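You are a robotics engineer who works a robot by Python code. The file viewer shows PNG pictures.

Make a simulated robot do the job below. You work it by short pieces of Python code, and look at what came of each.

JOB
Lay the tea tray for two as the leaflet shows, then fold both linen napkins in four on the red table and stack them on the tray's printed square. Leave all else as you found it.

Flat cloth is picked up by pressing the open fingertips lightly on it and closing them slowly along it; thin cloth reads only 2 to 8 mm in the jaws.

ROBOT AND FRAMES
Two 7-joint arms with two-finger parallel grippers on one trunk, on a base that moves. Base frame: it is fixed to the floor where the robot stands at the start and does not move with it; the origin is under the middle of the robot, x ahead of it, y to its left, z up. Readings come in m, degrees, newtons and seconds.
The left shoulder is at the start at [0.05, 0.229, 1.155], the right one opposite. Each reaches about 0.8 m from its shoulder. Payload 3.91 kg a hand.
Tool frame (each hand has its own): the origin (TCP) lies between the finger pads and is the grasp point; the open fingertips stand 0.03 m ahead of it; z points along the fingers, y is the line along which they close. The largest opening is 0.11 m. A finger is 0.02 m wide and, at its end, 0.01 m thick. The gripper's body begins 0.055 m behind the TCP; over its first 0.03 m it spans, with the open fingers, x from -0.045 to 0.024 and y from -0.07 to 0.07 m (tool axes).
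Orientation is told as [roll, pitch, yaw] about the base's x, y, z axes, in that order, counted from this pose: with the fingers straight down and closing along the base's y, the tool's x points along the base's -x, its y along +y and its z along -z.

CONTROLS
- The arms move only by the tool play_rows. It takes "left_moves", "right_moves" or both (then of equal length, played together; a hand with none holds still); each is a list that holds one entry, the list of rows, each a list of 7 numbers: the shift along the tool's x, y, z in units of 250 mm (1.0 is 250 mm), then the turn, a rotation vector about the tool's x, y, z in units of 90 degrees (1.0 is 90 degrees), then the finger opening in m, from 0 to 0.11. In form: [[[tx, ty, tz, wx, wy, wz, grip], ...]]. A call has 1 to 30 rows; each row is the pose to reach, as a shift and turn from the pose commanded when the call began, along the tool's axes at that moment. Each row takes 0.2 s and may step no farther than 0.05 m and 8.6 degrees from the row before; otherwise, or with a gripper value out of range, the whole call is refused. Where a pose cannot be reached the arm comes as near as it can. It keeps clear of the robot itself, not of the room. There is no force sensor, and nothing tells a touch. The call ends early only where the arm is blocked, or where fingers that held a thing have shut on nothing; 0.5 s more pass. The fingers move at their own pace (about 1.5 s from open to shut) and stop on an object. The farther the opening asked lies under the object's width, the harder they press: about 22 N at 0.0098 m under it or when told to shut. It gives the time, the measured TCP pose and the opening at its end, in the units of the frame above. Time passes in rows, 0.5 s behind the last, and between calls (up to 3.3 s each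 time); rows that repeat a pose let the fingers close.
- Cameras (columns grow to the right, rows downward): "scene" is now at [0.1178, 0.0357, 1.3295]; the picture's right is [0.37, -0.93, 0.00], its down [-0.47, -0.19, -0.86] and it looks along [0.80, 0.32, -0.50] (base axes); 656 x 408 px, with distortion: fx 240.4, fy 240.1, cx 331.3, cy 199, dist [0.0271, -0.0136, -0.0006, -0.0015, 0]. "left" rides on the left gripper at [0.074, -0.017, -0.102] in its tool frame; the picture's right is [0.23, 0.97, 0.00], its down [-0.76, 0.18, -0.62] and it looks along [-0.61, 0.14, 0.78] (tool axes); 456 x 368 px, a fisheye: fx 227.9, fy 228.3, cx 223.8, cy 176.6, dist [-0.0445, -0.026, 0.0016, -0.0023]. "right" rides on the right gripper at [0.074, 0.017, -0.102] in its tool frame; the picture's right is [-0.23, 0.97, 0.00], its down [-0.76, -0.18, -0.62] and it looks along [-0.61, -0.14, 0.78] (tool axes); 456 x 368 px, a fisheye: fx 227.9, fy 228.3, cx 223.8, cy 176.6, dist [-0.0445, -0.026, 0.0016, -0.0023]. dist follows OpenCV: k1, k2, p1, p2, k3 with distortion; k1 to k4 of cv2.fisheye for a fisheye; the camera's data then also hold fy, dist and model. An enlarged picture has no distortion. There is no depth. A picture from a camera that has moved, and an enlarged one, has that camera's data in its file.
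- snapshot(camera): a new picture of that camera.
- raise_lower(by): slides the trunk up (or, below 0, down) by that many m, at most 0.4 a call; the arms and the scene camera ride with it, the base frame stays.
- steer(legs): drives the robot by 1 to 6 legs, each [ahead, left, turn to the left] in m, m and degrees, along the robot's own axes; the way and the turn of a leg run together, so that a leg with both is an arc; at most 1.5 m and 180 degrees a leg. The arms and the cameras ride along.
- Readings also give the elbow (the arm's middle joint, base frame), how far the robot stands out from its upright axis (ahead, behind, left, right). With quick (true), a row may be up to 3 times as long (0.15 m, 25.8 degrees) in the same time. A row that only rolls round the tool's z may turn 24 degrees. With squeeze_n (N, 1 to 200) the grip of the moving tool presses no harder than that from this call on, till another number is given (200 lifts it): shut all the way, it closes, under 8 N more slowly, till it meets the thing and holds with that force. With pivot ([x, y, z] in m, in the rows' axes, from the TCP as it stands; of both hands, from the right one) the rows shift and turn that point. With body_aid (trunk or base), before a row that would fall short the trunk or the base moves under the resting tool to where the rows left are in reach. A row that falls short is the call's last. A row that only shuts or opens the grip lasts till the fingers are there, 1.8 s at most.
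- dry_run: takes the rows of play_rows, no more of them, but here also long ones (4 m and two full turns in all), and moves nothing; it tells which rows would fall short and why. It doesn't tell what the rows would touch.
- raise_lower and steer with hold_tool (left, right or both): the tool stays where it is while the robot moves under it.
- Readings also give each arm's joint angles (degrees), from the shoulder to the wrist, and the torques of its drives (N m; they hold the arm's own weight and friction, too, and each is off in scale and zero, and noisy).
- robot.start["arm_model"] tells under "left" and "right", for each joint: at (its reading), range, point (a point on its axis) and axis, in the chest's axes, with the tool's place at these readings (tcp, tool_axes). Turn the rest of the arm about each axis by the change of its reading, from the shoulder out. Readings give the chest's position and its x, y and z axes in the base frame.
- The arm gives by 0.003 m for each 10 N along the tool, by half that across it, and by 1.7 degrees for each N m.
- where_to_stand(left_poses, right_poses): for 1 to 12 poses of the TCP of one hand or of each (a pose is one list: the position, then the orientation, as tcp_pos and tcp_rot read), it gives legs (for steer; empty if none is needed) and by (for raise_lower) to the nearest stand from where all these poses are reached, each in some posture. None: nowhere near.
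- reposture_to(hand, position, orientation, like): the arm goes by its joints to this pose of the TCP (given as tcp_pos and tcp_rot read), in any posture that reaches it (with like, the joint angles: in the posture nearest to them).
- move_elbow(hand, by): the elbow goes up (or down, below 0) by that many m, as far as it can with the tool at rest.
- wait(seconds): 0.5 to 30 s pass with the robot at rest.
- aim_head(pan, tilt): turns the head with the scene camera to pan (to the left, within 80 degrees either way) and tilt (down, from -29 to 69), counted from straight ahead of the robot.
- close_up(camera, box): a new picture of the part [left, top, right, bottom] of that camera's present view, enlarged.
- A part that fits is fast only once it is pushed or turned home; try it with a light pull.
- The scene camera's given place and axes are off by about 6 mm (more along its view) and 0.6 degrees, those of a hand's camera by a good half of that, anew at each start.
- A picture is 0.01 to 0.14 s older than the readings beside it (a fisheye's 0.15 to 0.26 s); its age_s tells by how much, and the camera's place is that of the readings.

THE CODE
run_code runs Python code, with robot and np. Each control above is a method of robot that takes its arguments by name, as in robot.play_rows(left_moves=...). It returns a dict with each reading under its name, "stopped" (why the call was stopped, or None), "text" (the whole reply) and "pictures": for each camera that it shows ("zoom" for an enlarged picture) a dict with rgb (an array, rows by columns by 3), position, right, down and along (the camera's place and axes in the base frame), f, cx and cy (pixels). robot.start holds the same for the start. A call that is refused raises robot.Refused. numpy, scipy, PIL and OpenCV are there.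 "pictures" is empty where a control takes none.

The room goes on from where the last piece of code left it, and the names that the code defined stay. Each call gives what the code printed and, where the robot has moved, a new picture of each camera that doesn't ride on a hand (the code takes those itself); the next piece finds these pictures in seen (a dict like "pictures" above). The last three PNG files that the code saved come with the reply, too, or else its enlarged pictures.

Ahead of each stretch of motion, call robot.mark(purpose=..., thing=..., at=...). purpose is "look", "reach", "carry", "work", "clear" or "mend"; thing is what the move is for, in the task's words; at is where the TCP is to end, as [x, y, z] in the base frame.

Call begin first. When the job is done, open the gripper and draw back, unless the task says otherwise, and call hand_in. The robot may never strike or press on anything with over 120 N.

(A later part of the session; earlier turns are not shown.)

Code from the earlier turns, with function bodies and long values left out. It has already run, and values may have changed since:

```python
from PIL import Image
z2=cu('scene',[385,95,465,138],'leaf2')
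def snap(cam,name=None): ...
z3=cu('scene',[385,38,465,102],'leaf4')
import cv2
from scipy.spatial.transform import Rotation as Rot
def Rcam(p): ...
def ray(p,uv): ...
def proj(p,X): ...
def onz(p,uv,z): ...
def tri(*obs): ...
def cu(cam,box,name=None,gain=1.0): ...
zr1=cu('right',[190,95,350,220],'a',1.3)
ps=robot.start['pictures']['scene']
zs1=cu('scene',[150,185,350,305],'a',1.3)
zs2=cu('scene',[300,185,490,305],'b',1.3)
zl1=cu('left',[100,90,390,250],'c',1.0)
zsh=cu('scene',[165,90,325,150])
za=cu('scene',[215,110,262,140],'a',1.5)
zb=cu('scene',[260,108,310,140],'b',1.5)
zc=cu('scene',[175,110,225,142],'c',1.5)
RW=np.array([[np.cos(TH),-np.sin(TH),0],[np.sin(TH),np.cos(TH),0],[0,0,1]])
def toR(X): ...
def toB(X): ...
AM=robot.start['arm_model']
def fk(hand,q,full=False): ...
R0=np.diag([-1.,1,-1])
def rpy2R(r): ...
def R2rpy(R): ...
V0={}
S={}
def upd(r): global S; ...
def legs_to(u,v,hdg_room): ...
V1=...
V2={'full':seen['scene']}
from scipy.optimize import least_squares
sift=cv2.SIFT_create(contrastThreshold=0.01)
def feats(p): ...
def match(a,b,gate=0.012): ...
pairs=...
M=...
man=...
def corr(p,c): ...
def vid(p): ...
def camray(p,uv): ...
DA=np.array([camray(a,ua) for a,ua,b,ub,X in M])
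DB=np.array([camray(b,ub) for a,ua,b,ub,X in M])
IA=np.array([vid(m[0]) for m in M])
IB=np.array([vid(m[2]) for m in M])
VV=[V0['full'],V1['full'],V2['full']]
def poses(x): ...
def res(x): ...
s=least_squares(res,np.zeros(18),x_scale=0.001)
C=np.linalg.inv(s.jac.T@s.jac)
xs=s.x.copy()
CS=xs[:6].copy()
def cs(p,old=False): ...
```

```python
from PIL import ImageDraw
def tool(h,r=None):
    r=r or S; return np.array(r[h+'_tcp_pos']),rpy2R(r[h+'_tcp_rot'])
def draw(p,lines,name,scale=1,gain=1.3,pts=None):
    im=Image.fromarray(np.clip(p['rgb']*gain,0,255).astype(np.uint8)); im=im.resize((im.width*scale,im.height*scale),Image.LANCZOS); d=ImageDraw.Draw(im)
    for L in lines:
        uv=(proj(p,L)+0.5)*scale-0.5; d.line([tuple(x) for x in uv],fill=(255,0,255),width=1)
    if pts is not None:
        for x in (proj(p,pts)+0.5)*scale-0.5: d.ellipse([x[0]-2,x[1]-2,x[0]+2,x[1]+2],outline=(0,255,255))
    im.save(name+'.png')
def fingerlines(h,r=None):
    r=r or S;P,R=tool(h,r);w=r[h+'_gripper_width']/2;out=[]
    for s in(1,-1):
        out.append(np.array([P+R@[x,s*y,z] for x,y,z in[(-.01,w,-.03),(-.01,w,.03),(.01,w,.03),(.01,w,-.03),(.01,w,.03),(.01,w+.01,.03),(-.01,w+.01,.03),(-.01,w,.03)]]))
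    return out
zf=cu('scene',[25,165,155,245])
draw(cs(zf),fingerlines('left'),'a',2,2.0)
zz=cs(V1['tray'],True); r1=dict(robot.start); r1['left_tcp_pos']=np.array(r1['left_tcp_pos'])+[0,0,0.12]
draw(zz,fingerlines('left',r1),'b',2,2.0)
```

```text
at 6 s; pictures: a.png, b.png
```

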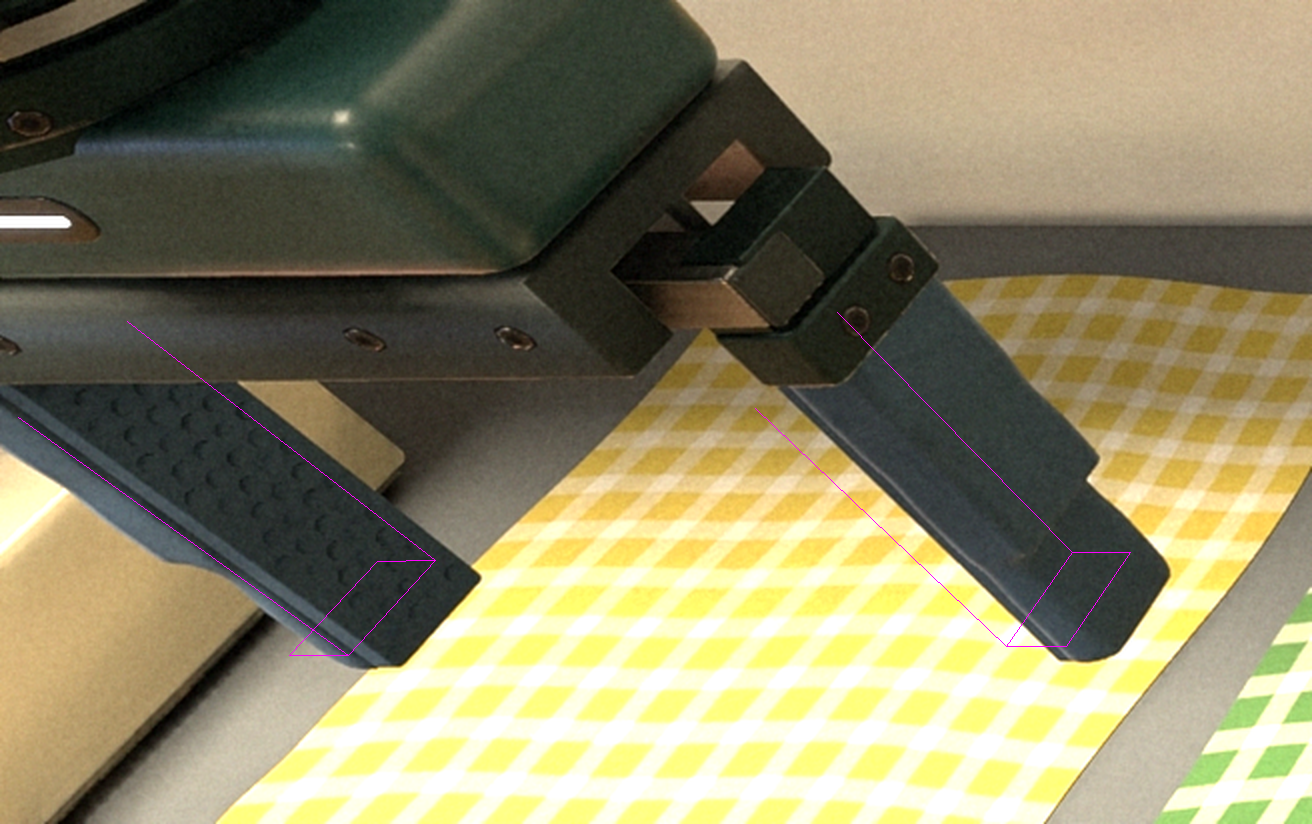

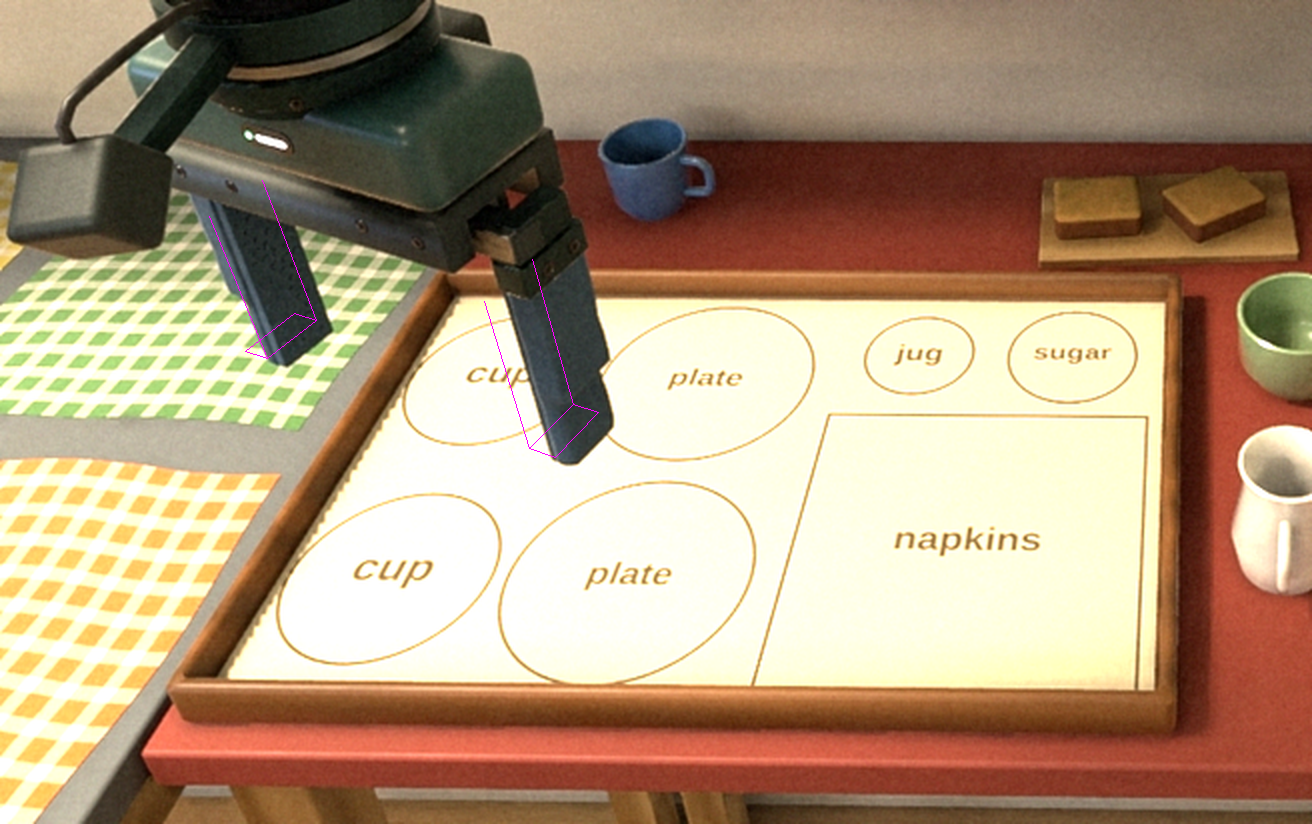

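```python
V2['sa']=cu('scene',[190,85,310,150],'a',1.2)
V2['sb']=cu('scene',[300,82,400,150],'b',1.2)
V2['cup2']=cu('scene',[250,175,310,215],'c',1.8)
```

```text
at 6 s; pictures: a.png, b.png, c.png
```

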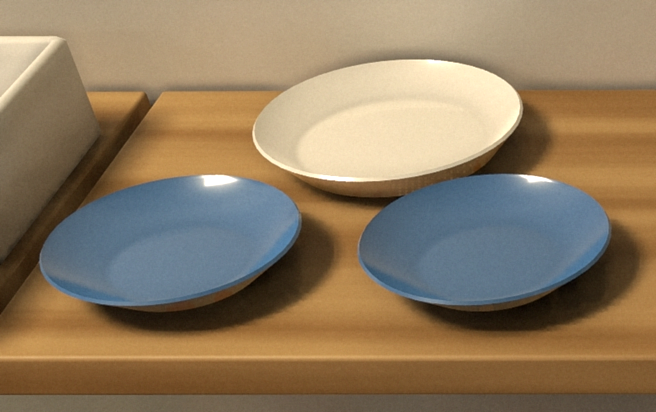

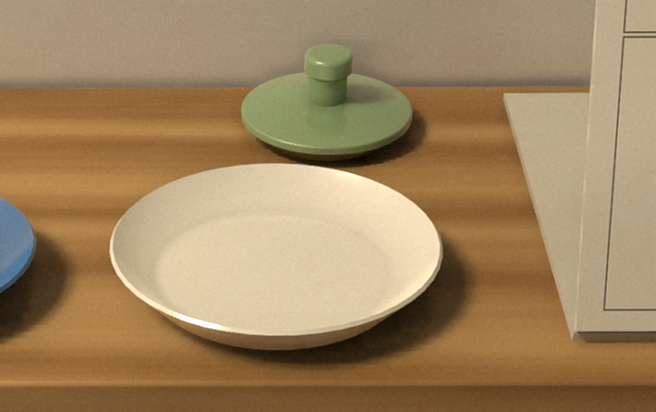

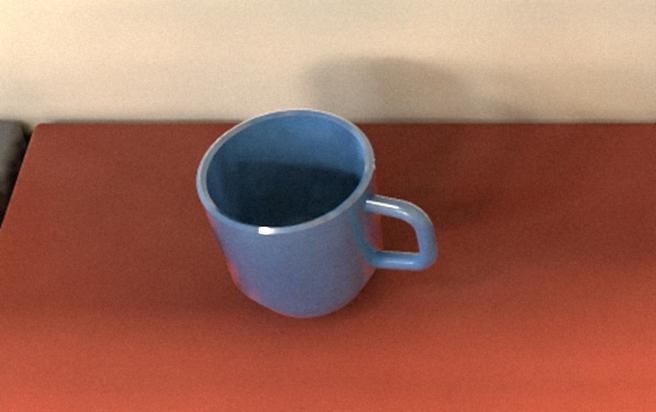

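```python
def fitcirc(obs,x0,fix={}):
    # obs: list of (pic, pts); x=[u,v,z,r] in room frame
    idx=[i for i in range(4) if i not in fix]
    def full(y):
        x=np.array(x0,float);x[idx]=y
        for k,v in fix.items(): x[k]=v
        return x
    def f(y):
        x=full(y);c=circ(*x,n=720);o=[]
        for p,pts in obs:
            uv=proj(p,c);cen=uv.mean(0)
            for q in pts:
                dd=np.linalg.norm(uv-q,axis=1);i=dd[:-1].argmin();t=uv[i+1]-uv[i];n=np.array([t[1],-t[0]])/np.linalg.norm(t)
                o.append(n@(np.array(q)-uv[i])/p['f']*np.linalg.norm(c[i]-p['position'])*1000)
        return np.array(o)
    s=least_squares(f,np.array(x0,float)[idx],x_scale=0.001,diff_step=None);return full(s.x),round(float(np.sqrt(np.mean(s.fun**2))),2)
def circ(u,v,z,r,n=60):
    a=np.linspace(0,2*np.pi,n+1);return toB(np.c_[u+r*np.cos(a),v+r*np.sin(a),np.full(n+1,z)])
A=cs(V2['sa']);B=cs(V2['sb']);ZA,ZB,ZC=cs(za,True),cs(zb,True),cs(zc,True)
s1,e=fitcirc([(A,[(40,262),(215,175),(301,218),(130,306),(100,200),(250,274),(60,290)]),(ZC,[(67,248),(400,168),(525,197),(200,274),(250,177),(420,244)])],[0.9,0.44,1.16,0.05]);print('s1',s1,e)
s2,e=fitcirc([(A,[(358,252),(500,174),(611,228),(470,305),(400,197),(570,280),(390,291)]),(ZA,[(96,258),(420,180),(561,217),(230,292),(250,197),(450,268)])],[0.9,0.3,1.16,0.05]);print('s2',s2,e)
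p1,e=fitcirc([(A,[(252,132),(420,59),(523,105),(350,182),(310,78),(470,159)]),(ZA,[(300,83),(489,118),(130,190),(100,110),(400,165)])],[1.0,0.37,1.16,0.06]);print('p1',p1,e)
p2,e=fitcirc([(B,[(110,247),(280,164),(443,250),(275,336),(160,186),(400,308),(160,310)]),(ZB,[(52,260),(370,183),(562,232),(260,308),(180,198),(460,287)])],[0.9,0.14,1.16,0.06]);print('p2',p2,e)
lid,e=fitcirc([(B,[(241,115),(412,116),(326,155),(290,76),(370,79),(270,144)]),(ZB,[(352,165),(615,157),(430,134),(550,133),(540,192)])],[1.0,0.1,1.16,0.04]);print('lid',lid,e)
print('knob top',toR(tri((B,(329,54)),(ZB,(479,71)))[0]))
print('s2 foot',fitcirc([(ZA,[(200,318),(300,339),(400,330),(470,306)]),(A,[(470,311)])],[s2[0],s2[1],1.14,0.03],{0:s2[0],1:s2[1]}))
print('s1 foot',fitcirc([(ZC,[(170,301),(270,318),(370,308),(440,284)]),(A,[(160,311)])],[s1[0],s1[1],1.14,0.03],{0:s1[0],1:s1[1]}))
print('p2 foot',fitcirc([(ZB,[(140,337),(280,358),(400,349),(500,311)]),(B,[(275,349),(210,339),(340,339)])],[p2[0],p2[1],1.14,0.045],{0:p2[0],1:p2[1]}))
print('p2 inner',fitcirc([(B,[(158,262),(275,214),(392,262),(200,227),(350,227)])],[p2[0],p2[1],1.14,0.045],{0:p2[0],1:p2[1]}))
print('s2 inner',fitcirc([(A,[(420,262),(490,226),(547,252)]),(ZA,[(340,253),(230,281),(435,263)])],[s2[0],s2[1],1.14,0.03],{0:s2[0],1:s2[1]}))
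print('shelf corner',toR(tri((A,(162,92)),(ZC,(388,137)))[0]), 'leaflet corner',toR(tri((B,(575,333)),(cs(zsh,True),(621,263)))[0]))
cup2,e=fitcirc([(cs(V2['cup2']),[(197,185),(305,109),(375,160),(266,234),(235,128),(345,209)]),(cs(V1['tray'],True),[(299,74),(325,59),(344,68),(318,84)]),(cs(zs1,True),[(279,53),(306,39),(328,49),(300,63)])],[1.0,0.38,0.85,0.03]);print('cup2',cup2,e)
```

```text
s1 [0.8723 0.4068 1.154  0.0497] 0.56
s2 [0.872  0.2825 1.1536 0.0498] 0.42
p1 [0.9793 0.3421 1.1528 0.0603] 0.53
p2 [0.8739 0.1463 1.1539 0.06  ] 0.3
lid [0.9946 0.1214 1.1465 0.0365] 0.88
knob top [0.9969 0.1212 1.1698]
s2 foot (array([0.872 , 0.2825, 1.1384, 0.031 ]), 0.27)
s1 foot (array([0.8723, 0.4068, 1.1386, 0.0319]), 0.79)
p2 foot (array([0.8739, 0.1463, 1.1382, 0.0446]), 0.29)
p2 inner (array([0.8739, 0.1463, 1.1417, 0.044 ]), 0.16)
s2 inner (array([0.872 , 0.2825, 1.1431, 0.0253]), 1.6)
shelf corner [1.0448 0.4712 1.1357] leaflet corner [0.834  0.043  1.1414]
cup2 [0.9652 0.3569 0.8497 0.029 ] 0.31
at 6 s; pictures: none, as the robot has not moved
```

```python
def ortho(p,z,u0,u1,v0,v1,res=0.001,gain=1.2,name=None,grid=0.05,marks=None):
    # picture up = +u, picture left = +v
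    us=np.arange(u1,u0,-res);vs=np.arange(v1,v0,-res);U,Vv=np.meshgrid(us,vs,indexing='ij')
    X=toB(np.c_[U.ravel(),Vv.ravel(),np.full(U.size,z)]);uv=proj(p,X).astype(np.float32).reshape(len(us),len(vs),2)
    im=cv2.remap(p['rgb'],uv[...,0],uv[...,1],cv2.INTER_CUBIC)
    if name:
        o=Image.fromarray(np.clip(im*gain,0,255).astype(np.uint8));d=ImageDraw.Draw(o)
        if grid:
            for u in np.arange(np.ceil(u0/grid-1e-6)*grid,u1,grid):
                d.text((2,(u1-u)/res),'%.2f'%u,fill=(0,255,255))
                for v in np.arange(np.ceil(v0/grid-1e-6)*grid,v1,grid):
                    x,y=(v1-v)/res,(u1-u)/res;d.line([x-4,y,x+4,y],fill=(0,255,255));d.line([x,y-4,x,y+4],fill=(0,255,255))
            for v in np.arange(np.ceil(v0/grid-1e-6)*grid,v1,grid): d.text(((v1-v)/res,2),'%.2f'%v,fill=(0,255,255))
        for m in (marks or []):
            x,y=(v1-m[1])/res,(u1-m[0])/res;d.ellipse([x-4,y-4,x+4,y+4],outline=(255,0,255))
        o.save(name+'.png')
    return im
T=cs(V2['tray'])
ortho(T,0.806,0.53,0.9,-0.04,0.5,0.0005,name='a')
V2['cakes']=cu('scene',[348,186,412,222],'b',1.8)
V2['mid']=cu('scene',[392,212,492,305],'c',1.4)
for nm,pts in dict(cupN=[(57,280),(140,208),(190,255),(110,336)],cupF=[(104,133),(175,75),(219,112),(150,171)],plN=[(197,282),(280,198),(353,262),(267,350)],plF=[(226,128),(300,67),(361,118),(288,182)],jug=[(390,103),(424,74),(459,103),(424,131)],sug=[(480,100),(520,69),(562,106),(523,137)]).items():
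    c=toR(onz(T,pts,0.806)).mean(0);print(nm,fitcirc([(T,pts)],[c[0],c[1],0.806,0.05],{2:0.806}))
print(toR(onz(T,[(377,147),(578,147),(612,355),(369,355)],0.806)))
for a,b,c in [((599,323),(587,347),(641,362)),((601,117),(590,137),(582,47)),((26,319),(85,342),(4,359))]:
    print(tri((cs(zs1,True),a),(cs(V1['tray'],True),b),(T,c))[0]@RW)
```

```text
cupN (array([0.6486, 0.3971, 0.806 , 0.0526]), 0.01)
cupF (array([0.789 , 0.3961, 0.806 , 0.0526]), 0.09)
plN (array([0.6479, 0.274 , 0.806 , 0.0625]), 0.27)
plF (array([0.7879, 0.2726, 0.806 , 0.0627]), 0.05)
jug (array([0.809 , 0.1501, 0.806 , 0.0327]), 0.21)
sug (array([0.8085, 0.0584, 0.806 , 0.0387]), 0.05)
[[0.76   0.1942 0.806 ]
 [0.7592 0.0117 0.806 ]
 [0.5814 0.0139 0.806 ]
 [0.5819 0.1963 0.806 ]]
[ 0.5727 -0.0039  0.8199]
[ 0.8607 -0.0056  0.8237]
[0.5755 0.4635 0.8199]
at 6 s; pictures: a.png, b.png, c.png
```

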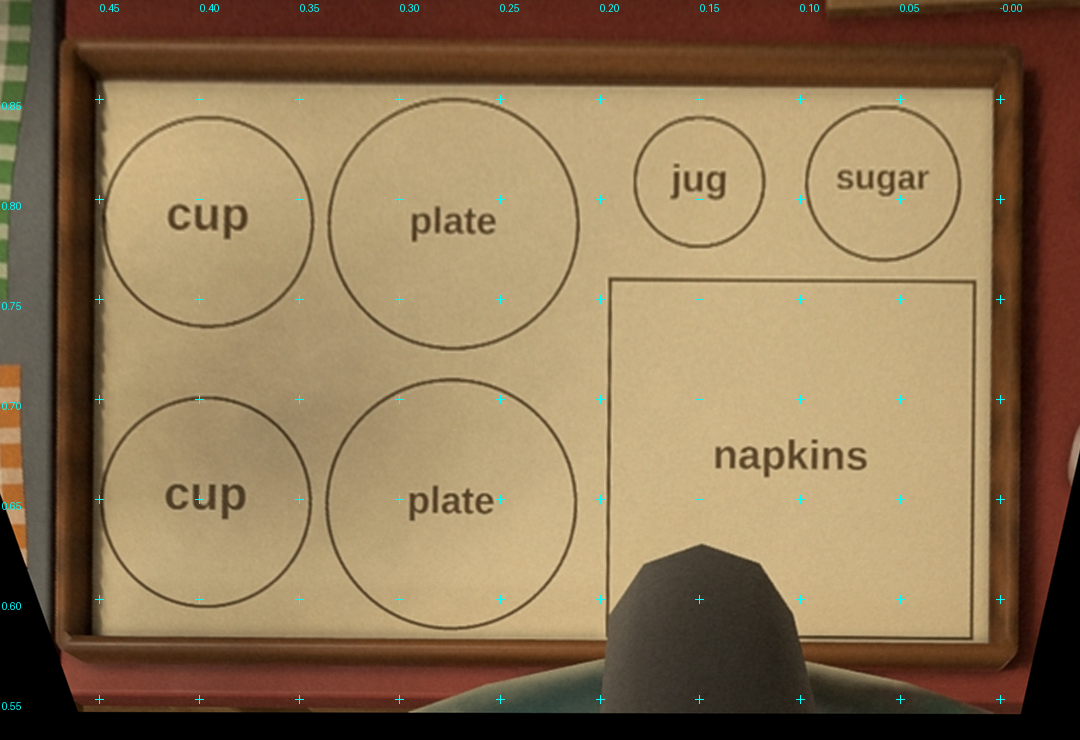

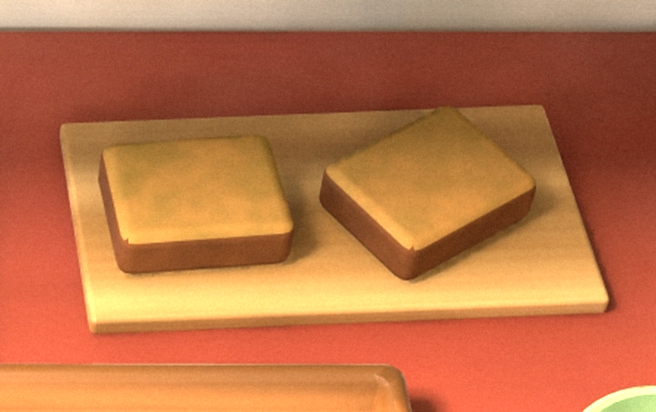

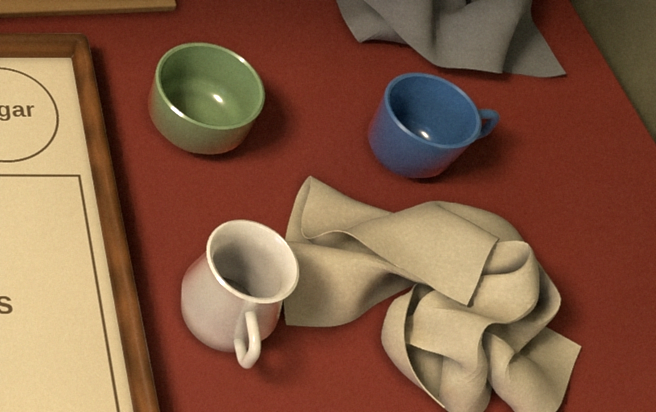

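```python
def sv(p,name,gain=1.4,scale=1):
    im=Image.fromarray(np.clip(p['rgb']*gain,0,255).astype(np.uint8)); im.resize((im.width*scale,im.height*scale),Image.LANCZOS).save(name+'.png')
sv(V0['cakes'],'a',1.8);sv(V0['mid'],'b',1.4);sv(V0['cup2'],'c',1.8)
```

```text
at 6 s; pictures: a.png, b.png, c.png
```

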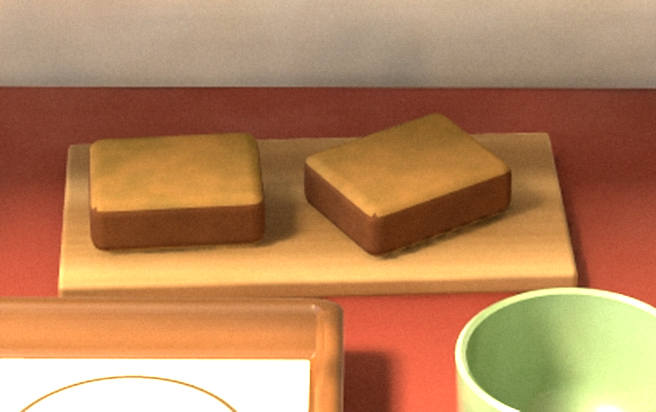

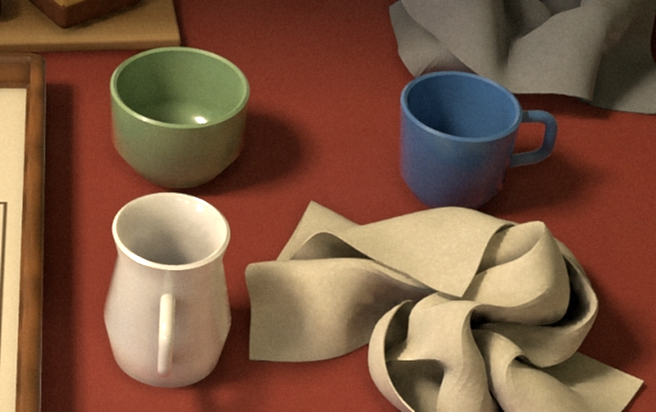

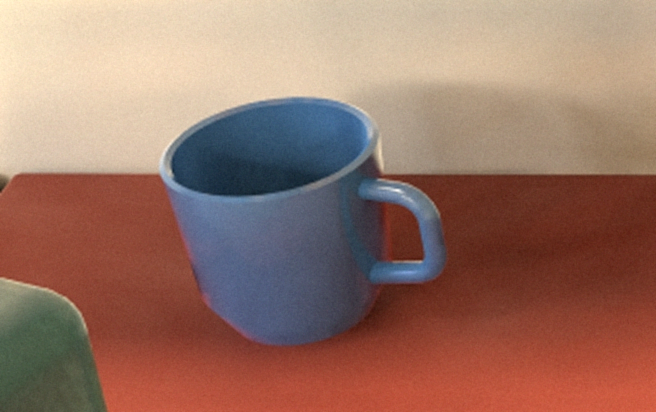

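```python
M0=cs(V0['mid'],True);M2=cs(V2['mid']);K0=cs(V0['cakes'],True);K2=cs(V2['cakes']);C0=cs(V0['cup2'],True);C2=cs(V2['cup2'])
bowl,e=fitcirc([(M0,[(111,83),(177,47),(249,90),(183,128)]),(M2,[(155,77),(203,42),(265,97),(218,130)])],[0.8,-0.06,0.85,0.035]);print('bowl',bowl,e)
cup1,e=fitcirc([(M0,[(401,100),(450,71),(522,113),(470,143)]),(M2,[(385,100),(420,73),(481,122),(445,149)])],[0.78,-0.19,0.85,0.03]);print('cup1',cup1,e)
jug,e=fitcirc([(M0,[(112,229),(170,194),(229,230),(172,270)]),(M2,[(207,251),(245,220),(299,270),(262,303)])],[0.65,-0.06,0.87,0.025]);print('jug',jug,e)
cup2,e=fitcirc([(C2,[(197,185),(305,109),(375,160),(266,234),(235,128),(345,209)]),(C0,[(160,168),(300,97),(380,135),(240,202)])],[1.0,0.38,0.85,0.03]);print('cup2',cup2,e)
def T2(a,pa,b,pb):
    X,e=tri((a,pa),(b,pb));return toR(X),max(e)
print('cup1 handle',T2(M0,(550,122),M2,(495,117)))
print('cup2 handle',T2(C0,(427,212),C2,(422,221)),T2(C0,(432,268),C2,(427,260)))
print('jug handle',T2(M0,(166,322),M2,(253,345)),T2(M0,(163,368),M2,(247,362)))
print('cake1',[T2(K0,a,K2,b) for a,b in [((90,141),(102,147)),((256,131),(267,135)),((265,204),(294,234)),((92,211),(124,246))]])
print('cake2',[T2(K0,a,K2,b) for a,b in [((303,160),(324,169)),((438,112),(447,104)),((513,168),(538,185)),((376,218),(412,252))]])
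print('cake bottoms',T2(K0,(97,250),K2,(124,274)),T2(K0,(378,256),K2,(409,281)))
print('board',[T2(K0,a,K2,b) for a,b in [((68,145),(61,125)),((548,132),(542,105)),((578,281),(609,301)),((59,289),(90,323))]])
print('table back-left',T2(C0,(15,174),C2,(35,124)))
print('cup2 foot',fitcirc([(C0,[(250,341),(280,345),(320,339)]),(C2,[(280,312),(305,318),(335,311)])],[cup2[0],cup2[1],0.8,0.02],{0:cup2[0],1:cup2[1]}))
print('jug belly',fitcirc([(M0,[(104,318),(231,322)]),(M2,[(181,300)])],[jug[0],jug[1],0.825,0.03],{0:jug[0],1:jug[1],2:0.825}))
```

```text
bowl [ 0.8041 -0.0745  0.8442  0.0351] 0.36
cup1 [ 0.7793 -0.2095  0.8501  0.0289] 0.31
jug [ 0.6686 -0.0607  0.8659  0.0248] 0.16
cup2 [0.9653 0.3568 0.8498 0.0289] 0.21
cup1 handle (array([ 0.7809, -0.2548,  0.8393]), 0.0001)
cup2 handle (array([0.9555, 0.313 , 0.8352]), 0.0001) (array([0.953 , 0.3135, 0.8188]), 0.0003)
jug handle (array([ 0.6277, -0.0554,  0.8513]), 0.0015) (array([ 0.6265, -0.0564,  0.8284]), 0.0004)
cake1 [(array([0.9556, 0.0792, 0.8248]), 0.0001), (array([0.9604, 0.0233, 0.8254]), 0.0005), (array([0.9188, 0.0193, 0.8225]), 0.0006), (array([0.9122, 0.0753, 0.8243]), 0.0002)]
cake2 [(array([0.9463, 0.0065, 0.8231]), 0.0003), (array([ 0.9753, -0.0393,  0.8243]), 0.0001), (array([ 0.938 , -0.0631,  0.8245]), 0.0005), (array([ 0.9106, -0.0173,  0.8226]), 0.0003)]
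cake bottoms (array([0.9137, 0.0742, 0.8084]), 0.0001) (array([ 0.9102, -0.0184,  0.8083]), 0.0001)
board [(array([0.9838, 0.09  , 0.806 ]), 0.0), (array([ 0.993 , -0.0789,  0.8056]), 0.0002), (array([ 0.9075, -0.0843,  0.8006]), 0.0005), (array([0.8971, 0.0859, 0.8039]), 0.0003)]
table back-left (array([1.0437, 0.4703, 0.7959]), 0.0002)
cup2 foot (array([0.9653, 0.3568, 0.7977, 0.0188]), 0.34)
jug belly (array([ 0.6686, -0.0607,  0.825 ,  0.0302]), 1.18)
at 6 s; pictures: none, as the robot has not moved
```

```python
FL=cu('left',[105,95,365,245]);FR=cu('right',[95,95,365,245])
draw(FL,fingerlines('left'),'a',3,1.8);draw(FR,fingerlines('right'),'b',3,1.8)
print(FL['f'],FL['cx'],FL['cy'])
```

```text
322.9 201.1 241.2
at 6 s; pictures: a.png, b.png
```

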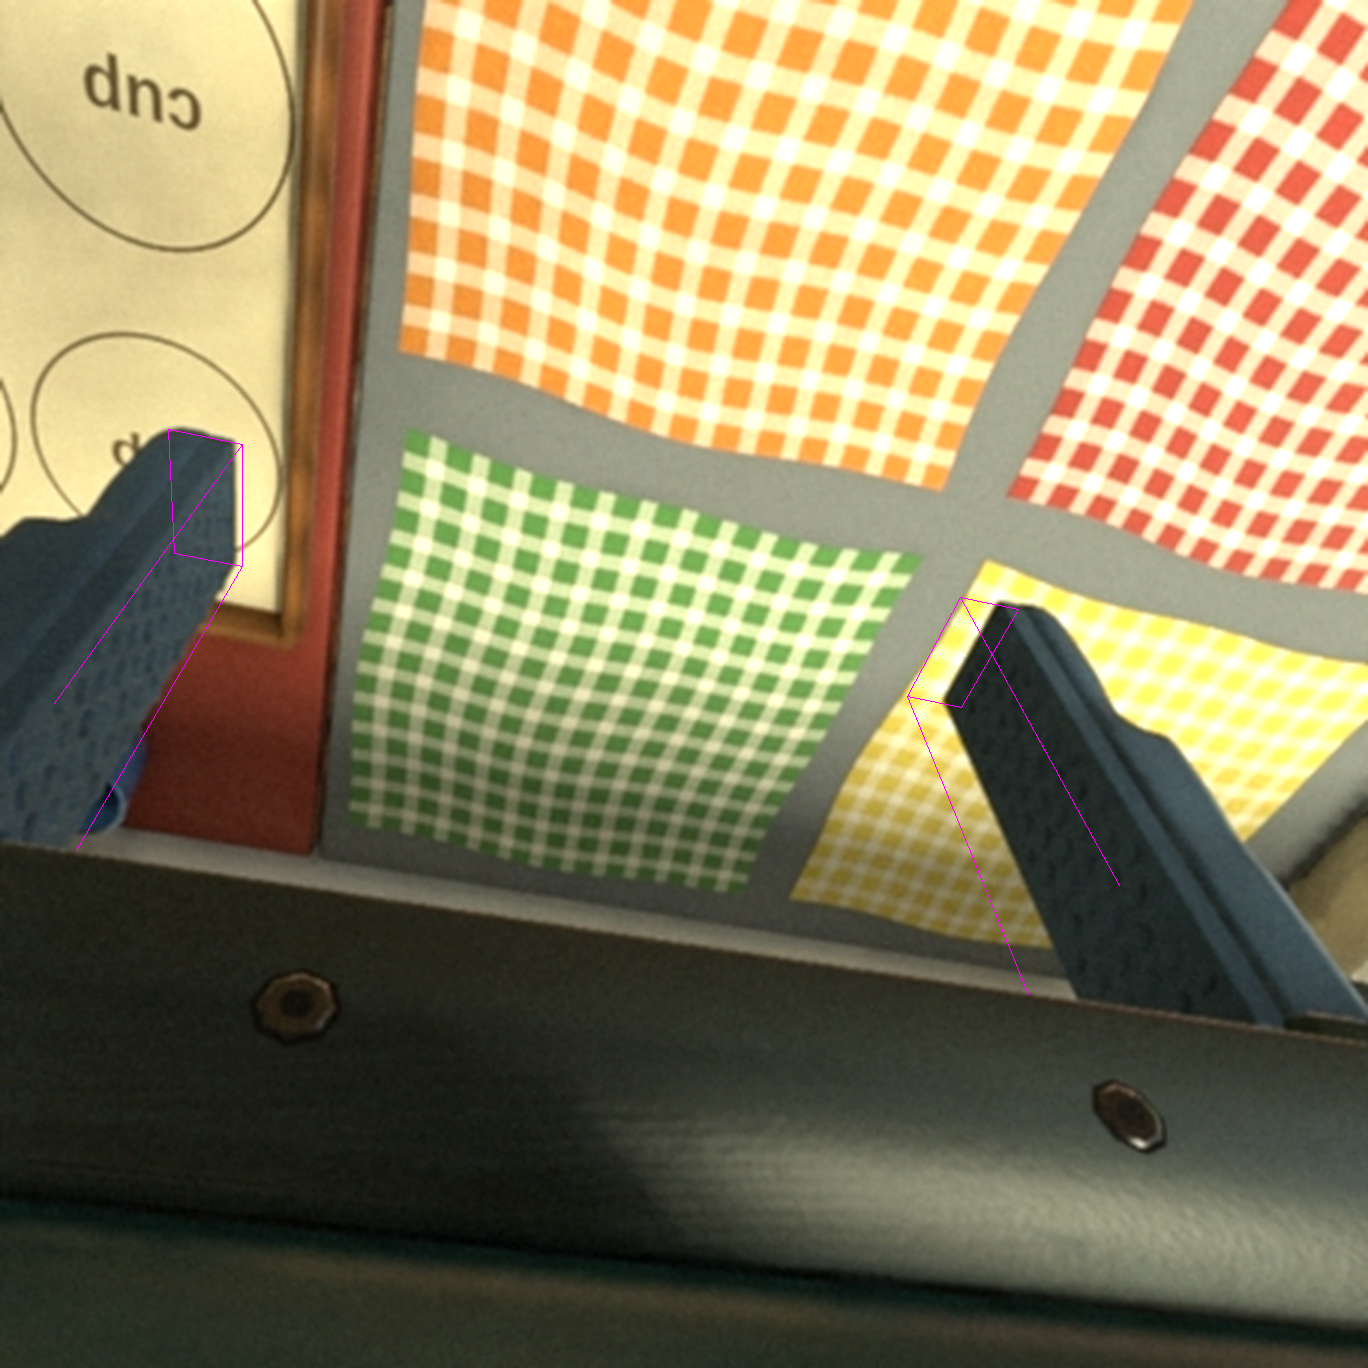

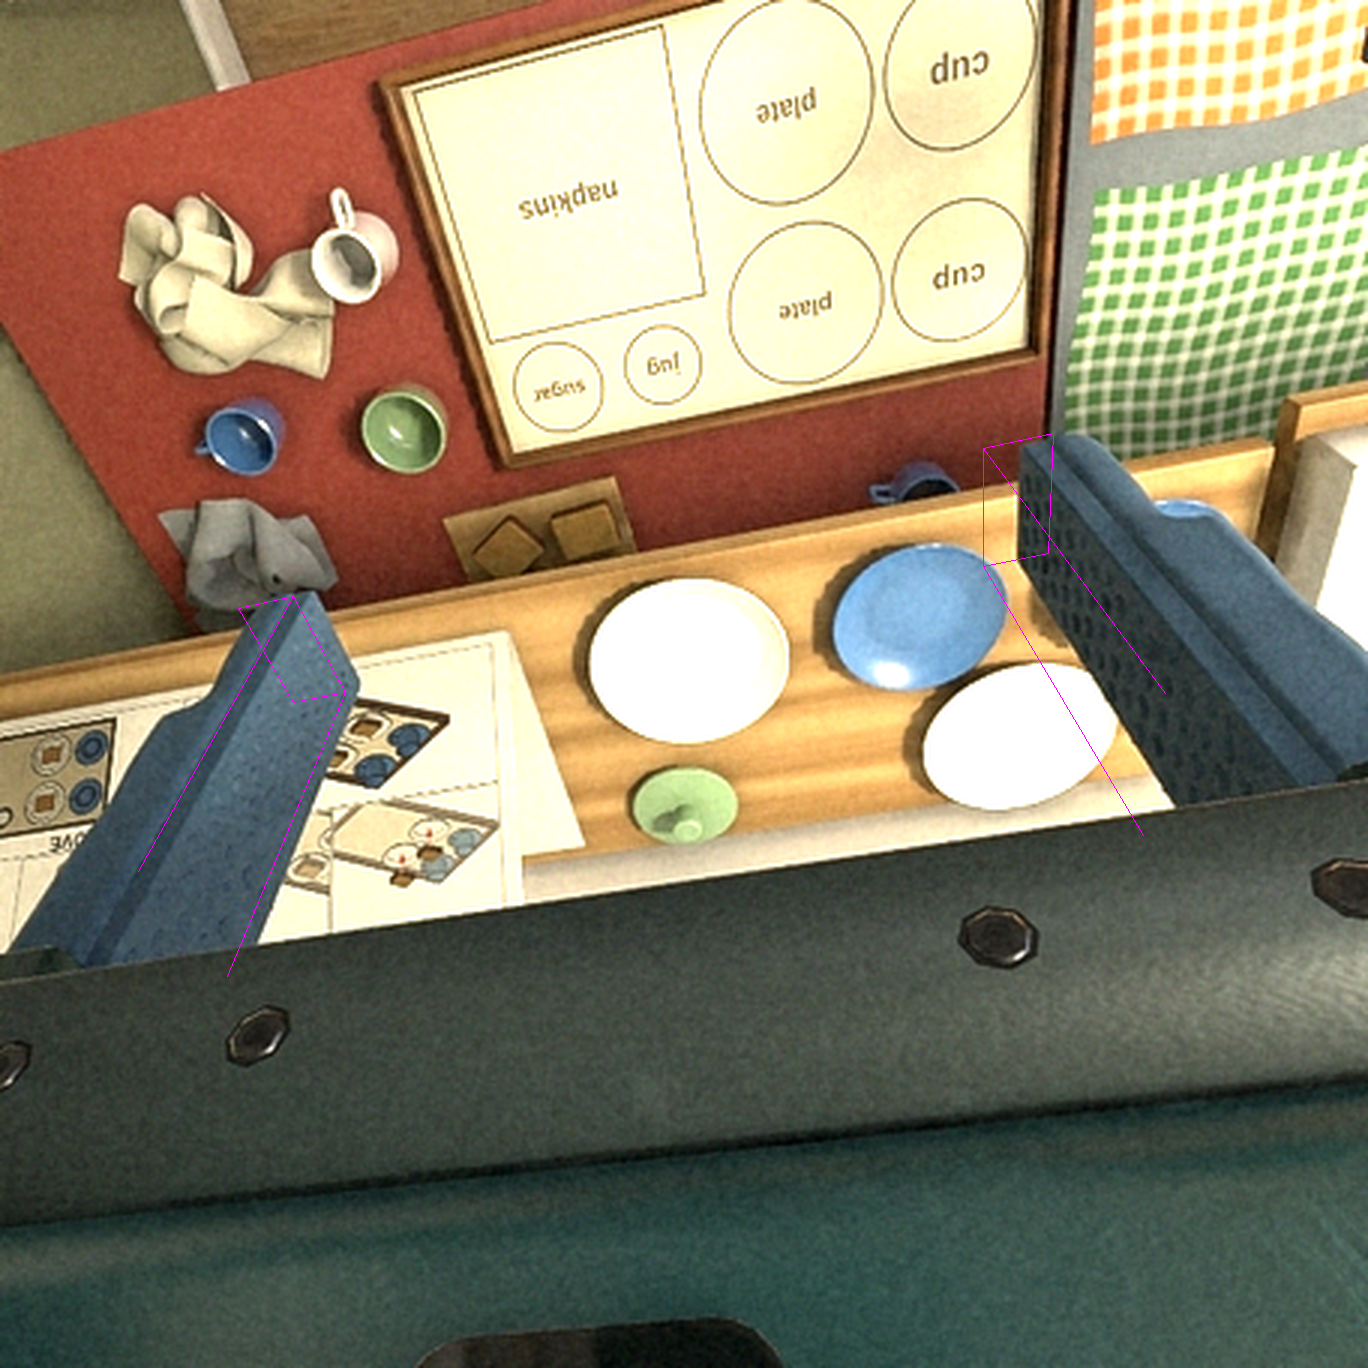

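```python
def px3(x,y,s=3): return ((x+0.5)/s-0.5,(y+0.5)/s-0.5)
S2=dict(S)
# world points: name -> list of (cam, pic, uv, armgroup)
OBS=[]
def ob(name,cam,pic,uv,grp=None): OBS.append((name,cam,pic,np.array(uv,float),grp))
for nm,o in zip(['sqTL','sqTR','jugT','sugT','napT','plFT','cupNT','tabFR'],man):
    for p,uv in o: ob(nm,'scene',p,uv)
for nm,uv in dict(cupFT=(163,118),plNT=(275,268),sqBR=(612,355)).items(): ob(nm,'scene',V2['tray'],uv)
ob('plNT','scene',V1['tray'],(314,288))
for nm,uv in dict(sqTL=(705,293),sqTR=(492,343),jugT=(663,365),sugT=(559,389),napT=(569,198),plFT=(805,308),cupNT=(960,69),cupFT=(959,275),plNT=(786,105),sqBR=(415,93)).items(): ob(nm,'right',FR,px3(*uv),'R0')
ob('napT','right',zr1,(397,85),'R0');ob('tabFR','right',zr1,(25,199),'R0')
ob('cupNT','left',FL,px3(143,95),'L0');ob('napT','left',zl1,(107,263),'L0');ob('plNT','left',zl1,(224,237),'L0');ob('plFT','left',zl1,(227,301),'L0');ob('sqTL','left',zl1,(176,295),'L0')
for nm,a,b in [('orBR',(431,176),(400,352)),('orBL',(272,172),(942,491)),('grFR',(432,154),(407,429)),('grFL',(285,153),(921,555)),('grBR',(478,42),(349,822)),('yeFR',(262,154),(985,561)),('reBR',(252,175),(1008,497))]:
    ob(nm,'scene',V2['left'],a);ob(nm,'left',FL,px3(*b),'L0')
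# tool-fixed points: (hand, state, toolpoint, cam, pic, uv, grp)
TOB=[]
for pt,uv in [((.01,-.055,.03),(234,443)),((-.01,-.055,.03),(236,563)),((.01,.055,.03),(1000,603)),((-.01,.055,.03),(945,705))]: TOB.append(('left',S2,np.array(pt),'left',FL,px3(*uv),'L0'))
for pt,uv in [((.01,-.055,.03),(316,593)),((-.01,-.055,.03),(359,688)),((.01,.055,.03),(1021,447)),((-.01,.055,.03),(1018,560))]: TOB.append(('right',S2,np.array(pt),'right',FR,px3(*uv),'R0'))
for pt,uv in [((.01,.055,.03),(402,665)),((-.01,.055,.03),(481,578)),((.01,-.055,.03),(1060,657))]: TOB.append(('left',S2,np.array(pt),'scene',zf,px3(*uv,2),'L0'))
for pt,uv in [((.01,.055,.03),(285,367)),((-.01,.055,.03),(332,328))]: TOB.append(('left',r1,np.array(pt),'scene',V1['tray'],px3(*uv,2),'L0'))
def bundle(verbose=True):
    names=sorted({o[0] for o in OBS});grps=sorted({o[4] for o in OBS if o[4]}|{o[6] for o in TOB})
    X0=[]
    for n in names:
        oo=[(o[2],o[3]) for o in OBS if o[0]==n];X0.append(tri(*oo)[0] if len(oo)>1 else onz(oo[0][0],oo[0][1],0.806))
    ci={'scene':0,'left':6,'right':12};g0=18;p0=g0+6*len(grps)
    def Rz(p,h):return None
    def armerr(x,grp,P,anchor):
        e=x[g0+6*grps.index(grp):][:6];return e
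    def f(x):
        out=[]
        for n,cam,pic,uv,grp in OBS:
            q=corr(pic,x[ci[cam]:ci[cam]+6])
            if grp:
                e=x[g0+6*grps.index(grp):][:6];Re=Rot.from_rotvec(e[:3]).as_matrix();Rn=Re@Rcam(q);q['right'],q['down'],q['along']=Rn.T;q['position']=q['position']+e[3:]
            X=x[p0+3*names.index(n):][:3];d=X-q['position'];d/=np.linalg.norm(d);c=Rcam(q).T@d;r0=camray(pic,uv)
            out+=list((c-r0)/(0.0012 if cam=='scene' else 0.003))
        for h,st,pt,cam,pic,uv,grp in TOB:
            q=corr(pic,x[ci[cam]:ci[cam]+6]);P,R=tool(h,st);X=P+R@pt
            if cam!=h:
                e=x[g0+6*grps.index(grp):][:6];c0=P+R@[0.074,0,-0.102];X=c0+Rot.from_rotvec(e[:3]).as_matrix()@(X-c0)+e[3:]
            d=X-q['position'];d/=np.linalg.norm(d);out+=list((Rcam(q).T@d-camray(pic,uv))/(0.0015 if cam=='scene' else 0.003))
        out+=list(np.linalg.cholesky(np.linalg.inv(C[:6,:6])).T@(x[:6]-xs[:6]))
        for k in(6,12): out+=list(x[k:k+3]/0.006)+list(x[k+3:k+6]/[0.003,0.003,0.006])
        for i in range(len(grps)): out+=list(x[g0+6*i:g0+6*i+3]/0.005)+list(x[g0+6*i+3:g0+6*i+6]/0.0025)
        zs=[x[p0+3*i+2] for i,n in enumerate(names) if n.startswith('sq') or (n.endswith('T'))];out+=list((np.array(zs)-np.mean(zs))/0.0005)
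        return np.array(out)
    x0=np.r_[xs[:6],np.zeros(12+6*len(grps)),np.ravel(X0)]
    s=least_squares(f,x0,x_scale=0.001,loss='soft_l1',max_nfev=15);x=s.x
    if verbose:
        for k,v in ci.items(): print(k,np.degrees(x[v:v+3]),x[v+3:v+6])
        for i,g in enumerate(grps): print(g,np.degrees(toR(x[g0+6*i:][:3])),toR(x[g0+6*i+3:][:3]))
        print({n:toR(x[p0+3*i:][:3]).round(4).tolist() for i,n in enumerate(names) if n in('sqTL','sqTR','cupNT','tabFR','napT','orBR')});print('rms',np.sqrt(np.mean(s.fun**2)),np.abs(s.fun).max(),np.abs(s.fun).argmax()//3)
    return {k:x[v:v+6] for k,v in ci.items()}
CAL=bundle()
```

```text
scene [-0.0564  0.1062  0.2289] [-0.0071 -0.0014  0.0049]
left [-0.1568  0.3397  0.3992] [-0.0036 -0.0023  0.0091]
right [-0.1237  0.0528 -0.4161] [-0.0046 -0.0003  0.0038]
L0 [ 0.7521  0.1021 -0.0913] [-0.0012 -0.0045 -0.0058]
R0 [-0.064   0.0032  0.3168] [-0.0001  0.0004 -0.0001]
{'cupNT': [0.6529, 0.4023, 0.7999], 'napT': [0.6735, 0.1092, 0.8001], 'orBR': [0.7241, 0.5032, 0.7831], 'sqTL': [0.7614, 0.1991, 0.8001], 'sqTR': [0.7611, 0.0164, 0.8001], 'tabFR': [0.5468, -0.3752, 0.7973]}
rms 0.7671369048106821 3.4513567672597536 40
at 6 s; pictures: none, as the robot has not moved
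```

```python
def cc(p,cam): return corr(p,CAL[cam])
def Rof(yaw,pitch,spin=0):
    return RW@Rot.from_euler('z',yaw,degrees=True).as_matrix()@Rot.from_euler('y',-pitch,degrees=True).as_matrix()@Rot.from_euler('z',spin,degrees=True).as_matrix()@R0
def PR(s): return toB(s[:3]),Rof(*s[3:6])
CMD={};REF={}
def sync(h,yaw=None,pitch=None,spin=None):
    P,R=tool(h);REF[h]=(P,R);old=CMD.get(h,np.array([0,0,0,0,0,0,0.11]))
    CMD[h]=np.r_[toR(P),old[3] if yaw is None else yaw,old[4] if pitch is None else pitch,old[5] if spin is None else spin,old[6]]
sync('left',0.4,0,0);sync('right',-0.3,0,0)
def dense(pts,blend):
    # pts: n x k ; rounded corners; last column = speed factor
    pts=np.array(pts,float);W=np.array([1,1,1,.004,.004,.004])
    L=[max(np.linalg.norm((pts[i+1,:6]-pts[i,:6])*W),1e-6) for i in range(len(pts)-1)]
    out=[pts[0]];cur=pts[0]
    def line(a,b,sp):
        n=max(2,int(np.linalg.norm((b[:6]-a[:6])*W)/0.001))
        for t in np.linspace(0,1,n+1)[1:]: x=a+(b-a)*t;x[-1]=sp;out.append(x)
    for i in range(1,len(pts)):
        if i==len(pts)-1: line(cur,pts[i],pts[i,-1]);break
        r=blend[i];a=pts[i]+(pts[i-1]-pts[i])*min(0.5,r/L[i-1]);b=pts[i]+(pts[i+1]-pts[i])*min(0.5,r/L[i])
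        line(cur,a,pts[i,-1])
        for t in np.linspace(0,1,40)[1:]:
            x=(1-t)**2*a+2*t*(1-t)*pts[i]+t*t*b;x[-1]=pts[i,-1] if t<0.5 else pts[i+1,-1];out.append(x)
        cur=b
    return np.array(out)
def W(u,v,z,yaw,pitch,spin=0,g=None,sp=1.0,r=0.04): return dict(s=[u,v,z,yaw,pitch,spin],g=g,sp=sp,r=r)
def plan(h,wps,start=None,n=None):
    s0=np.array(CMD[h] if start is None else start,float);pts=[np.r_[s0,wps[0]['sp']]];bl=[0];g=s0[6]
    for w in wps:
        g=g if w['g'] is None else w['g'];pts.append(np.r_[w['s'],g,w['sp']]);bl.append(w['r'])
    D=dense(pts,bl);Rs=Rot.from_matrix(np.array([Rof(*d[3:6]) for d in D]))
    dp=np.linalg.norm(np.diff(D[:,:3],axis=0),axis=1);da=np.degrees((Rs[:-1].inv()*Rs[1:]).magnitude())
    ds=np.maximum(np.maximum(dp/0.047,da/8.1),1e-7)   # in full-speed rows
    v=np.minimum(D[:,-1],1.0).copy();v[0]=v[-1]=0.08;acc=0.35
    for i in range(1,len(v)): v[i]=min(v[i],np.sqrt(v[i-1]**2+2*acc*ds[i-1]))
    for i in range(len(v)-2,-1,-1): v[i]=min(v[i],np.sqrt(v[i+1]**2+2*acc*ds[i]))
    t=np.r_[0,np.cumsum(ds/((v[1:]+v[:-1])/2))];N=max(int(np.ceil(t[-1])),n or 1)
    ts=np.linspace(0,t[-1],N+1)[1:]
    return np.array([np.interp(ts,t,D[:,k]) for k in range(7)]).T
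def rows_of(h,states,ref=None):
    P0,R0_=ref or REF[h];rows=[]
    for s in states:
        P,R=PR(s);rows.append([float(x) for x in np.r_[R0_.T@(P-P0)/0.25,Rot.from_matrix(R0_.T@R).as_rotvec()/(np.pi/2),np.clip(s[6],0,0.11)]])
    return rows
def chest(r=None):
    r=r or S;return np.array(r['chest position']),np.array(r['chest axes']).T
def ikstep(h,q,P,R,ch,it=30,pull=None):
    c,A=ch;Pc=A.T@(P-c);Rc=A.T@R;q=np.array(q,float);rg=np.array(AM[h]['range'])
    for k in range(it):
        p,r,pts,ax=fk(h,q,True);e=np.r_[Pc-p,0.2*Rot.from_matrix(Rc@r.T).as_rotvec()]
        if np.linalg.norm(e)<1e-4: break
        J=np.r_[np.cross(ax,p-pts).T,0.2*ax.T];w=np.ones(7)
        for _ in range(2):
            Jw=J*w;dq=np.degrees(w*(Jw.T@np.linalg.solve(Jw@Jw.T+1e-5*np.eye(6),e)));bad=(q+dq<rg[:,0])|(q+dq>rg[:,1])
            if not bad.any(): break
            w[bad]=0.02
        dq*=min(1,10/np.abs(dq).max());q=np.clip(q+dq,rg[:,0],rg[:,1])
    return q,np.linalg.norm(e)
BOX={'shelf':([0.805,-0.4,1.108],[1.06,1.5,1.137]),'back':([1.05,-1,0],[1.2,2,2.5]),'wall':([-1,-0.6,0],[1.2,-0.385,2.5]),'table':([0.545,-0.38,0.76],[1.05,1.5,0.797]),'dish':([0.815,0.485,1.137],[1.03,0.85,1.19]),'leaflet':([0.83,-0.37,1.137],[1.0,0.048,1.47])}
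def bd(X,b): return np.linalg.norm(np.maximum(0,np.maximum(np.array(b[0])-X,X-np.array(b[1]))),axis=-1)
def spheres(h,q,ch):
    c,A=ch;p,r,pts,ax=fk(h,q,True);sy=-1 if h=='left' else 1
    o=[('elbow',pts[3],0.065),('wrist',pts[5],0.06)]+[('fore',pts[3]+(pts[5]-pts[3])*t,0.05) for t in(.25,.5,.75)]+[('upper',pts[1]+(pts[3]-pts[1])*t,0.06) for t in(.5,.75)]
    o+=[('cam',p+r@[0.082,0.019*sy,-0.112],0.028),('flange',p+r@[0,0,-0.135],0.048)]+[('body',p+r@[x,y,-0.065],0.012) for x in(-0.033,0.012) for y in(-0.058,0,0.058)]+[('housing',p+r@[x,y,-0.095],0.018) for x in(-0.03,0.012) for y in(-0.05,0.05)]
    return [(n,toR(c+A@x),rad) for n,x,rad in o]
def sim(h,states,q=None,ch=None,verbose=True):
    ch=ch or chest();q=S[h+'_joint angles'] if q is None else q;worst={};emax=0;mg=999;rg=np.array(AM[h]['range'])
    for i,s in enumerate(states):
        q,e=ikstep(h,q,*PR(s),ch);emax=max(emax,e);mg=min(mg,np.minimum(q-rg[:,0],rg[:,1]-q).min())
        for n,x,rad in spheres(h,q,ch):
            for bn,b in BOX.items():
                d=bd(x,b)-rad
                if d<worst.get((n,bn),(0.035,))[0]: worst[(n,bn)]=(round(float(d),3),i)
    if verbose: print(h,'n',len(states),'err %.4f margin %.0f'%(emax,mg),'q',q.round(0),'elbow',spheres(h,q,ch)[0][1].round(3),worst)
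    return q
def dry(h,states):
    st=states if len(states)<=30 else states[np.linspace(0,len(states)-1,30).round().astype(int)]
    r=robot.dry_run(**{h+'_moves':[rows_of(h,st)]});print(r['text']);return r
OFF=np.array([0.002,0.005,-0.005])
a=plan('left',[W(0.70,0.47,1.25,-5,30),W(0.835,0.412,1.225,0,35)])
q=sim('left',a);r=dry('left',a);print(r.keys())
b=plan('left',[W(0.865,0.412,1.165,0,35),W(0.865,0.412,1.19,0,35),W(0.70,0.41,1.19,-20,35),W(0.66,0.40,0.95,-55,35),W(0.785,0.40,0.86,-60,35),W(0.785,0.41,0.835,-60,35)],start=a[-1]);q=sim('left',b,q)
```

```text
left n 10 err 0.0000 margin 17 q [ 86.  49. -65. 102.  65. -89.  47.] elbow [0.54  0.62  1.269] {}
every row is in reach
dict_keys(['stopped', 'text', 'every row is in reach', 'pictures'])
left n 16 err 0.0001 margin 11 q [ 48.  49. -79.  75.  98. -36. -51.] elbow [0.49  0.616 1.132] {}
at 6 s; pictures: scene
```

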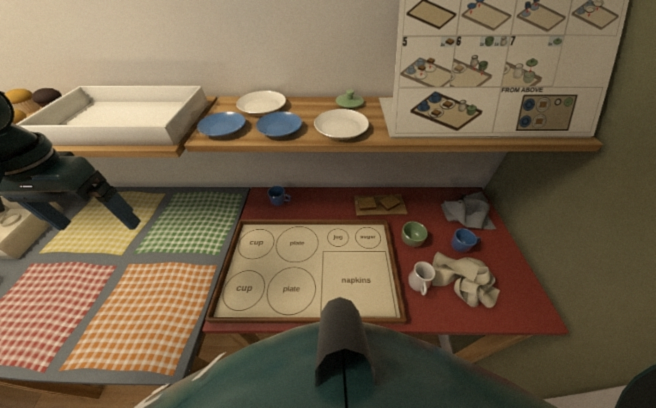

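```python
print('dish',T2(cs(V2['muff']),(497,228),cs(ps,True),(160,122)),T2(cs(V2['muff']),(600,108),cs(ps,True),(192,109)))
def play(L=None,Rr=None,quiet=False,**kw):
    n=max(len(L) if L is not None else 0,len(Rr) if Rr is not None else 0);st={}
    for h,a in(('left',L),('right',Rr)):
        if a is not None: a=np.array(a);st[h]=np.r_[a,np.repeat(a[-1:],n-len(a),0)]
    k=int(np.ceil(n/30));sz=int(np.ceil(n/k))
    for i in range(0,n,sz):
        r=upd(robot.play_rows(**{h+'_moves':[rows_of(h,a[i:i+sz])] for h,a in st.items()},**kw));bad=False
        for h,a in st.items():
            s=a[i:i+sz][-1];CMD[h]=s.copy();REF[h]=PR(s);P,R=tool(h)
            ep=toR(P-REF[h][0]);er=np.degrees(Rot.from_matrix(REF[h][1].T@R).magnitude())
            if not quiet or np.linalg.norm(ep)>0.004: print(h,'tcp',toR(P),'err',ep,'%.1f'%er,'w',r[h+'_gripper_width'],'elb',toR(r[h+'_elbow']).round(3),r[h+'_joint angles'])
            if np.linalg.norm(ep)>0.008 or er>3: bad=True
        if r['stopped'] or bad:
            print(r['text']);raise RuntimeError('move ended short')
    return r
def go(h,wps,check=True,**kw):
    a=plan(h,wps)
    if check: sim(h,a)
    return play(**{'L' if h=='left' else 'Rr':a},**kw)
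def grip(h,g,**kw):
    s=CMD[h].copy();s[6]=g;return play(**{'L' if h=='left' else 'Rr':[s]},**kw)
def tcp_for(pt,yaw,pitch,spin=0,off=(0,0,0)):
    # TCP (room) so that tool point off lies at room point pt
    return np.array(pt)-toR(Rof(yaw,pitch,spin)@np.array(off,float))
def mark(p,t,at): robot.mark(purpose=p,thing=t,at=[float(x) for x in toB(at[:3])])
def handview(h,X,half=0.08,name=None,gain=1.3,scale=2):
    p=cc(robot.snapshot(camera=h)['pictures'][h],h);uv=proj(p,toB(X))[0];d=np.linalg.norm(toB(X)-p['position']);k=half/d*228
    z=cc(cu(h,[max(0,uv[0]-k),max(0,uv[1]-k),min(456,uv[0]+k),min(368,uv[1]+k)]),h)
    if name: sv(z,name,gain,scale)
    return z
def sceneview(X,half=0.1,name=None,gain=1.3,scale=1):
    p=cc(robot.snapshot(camera='scene')['pictures']['scene'],'scene');uv=proj(p,toB(X))[0];d=np.dot(toB(X)-p['position'],p['along']);k=half/d*240
    z=cc(cu('scene',[max(0,uv[0]-k*1.5),max(0,uv[1]-k),min(656,uv[0]+k*1.5),min(408,uv[1]+k)]),'scene')
    if name: sv(z,name,gain,scale)
    return z
c=s1[:3]+OFF
t=tcp_for(c,5,27,0,(0,0,0.075));print(t)
mark('reach','saucer',t)
go('left',[W(0.72,0.48,1.24,3,18,r=0.08),W(*t,5,27)])
z=handview('left',c,0.085);draw(z,[circ(*c,0.05)]+fingerlines('left'),'a',2)
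zs=sceneview(c+[-0.02,0,0.03],0.08);draw(zs,[circ(*c,0.05)]+fingerlines('left'),'b',2)
```

```text
dish (array([0.8093, 0.4785, 1.1817]), 0.0051) (array([0.9931, 0.4803, 1.1845]), 0.0031)
[0.8404 0.4089 1.2158]
left n 9 err 0.0000 margin 12 q [ 88.  44. -67.  94.  68. -95.  49.] elbow [0.558 0.6   1.274] {}
left tcp [0.841  0.409  1.2157] err [ 0.0007  0.0002 -0.0001] 0.0 w 0.11 elb [0.559 0.599 1.274] [87.9, 44.2, -66.8, 94.2, 68.2, -94.8, 49.3]
at 8 s; pictures: scene, a.png, b.png
```

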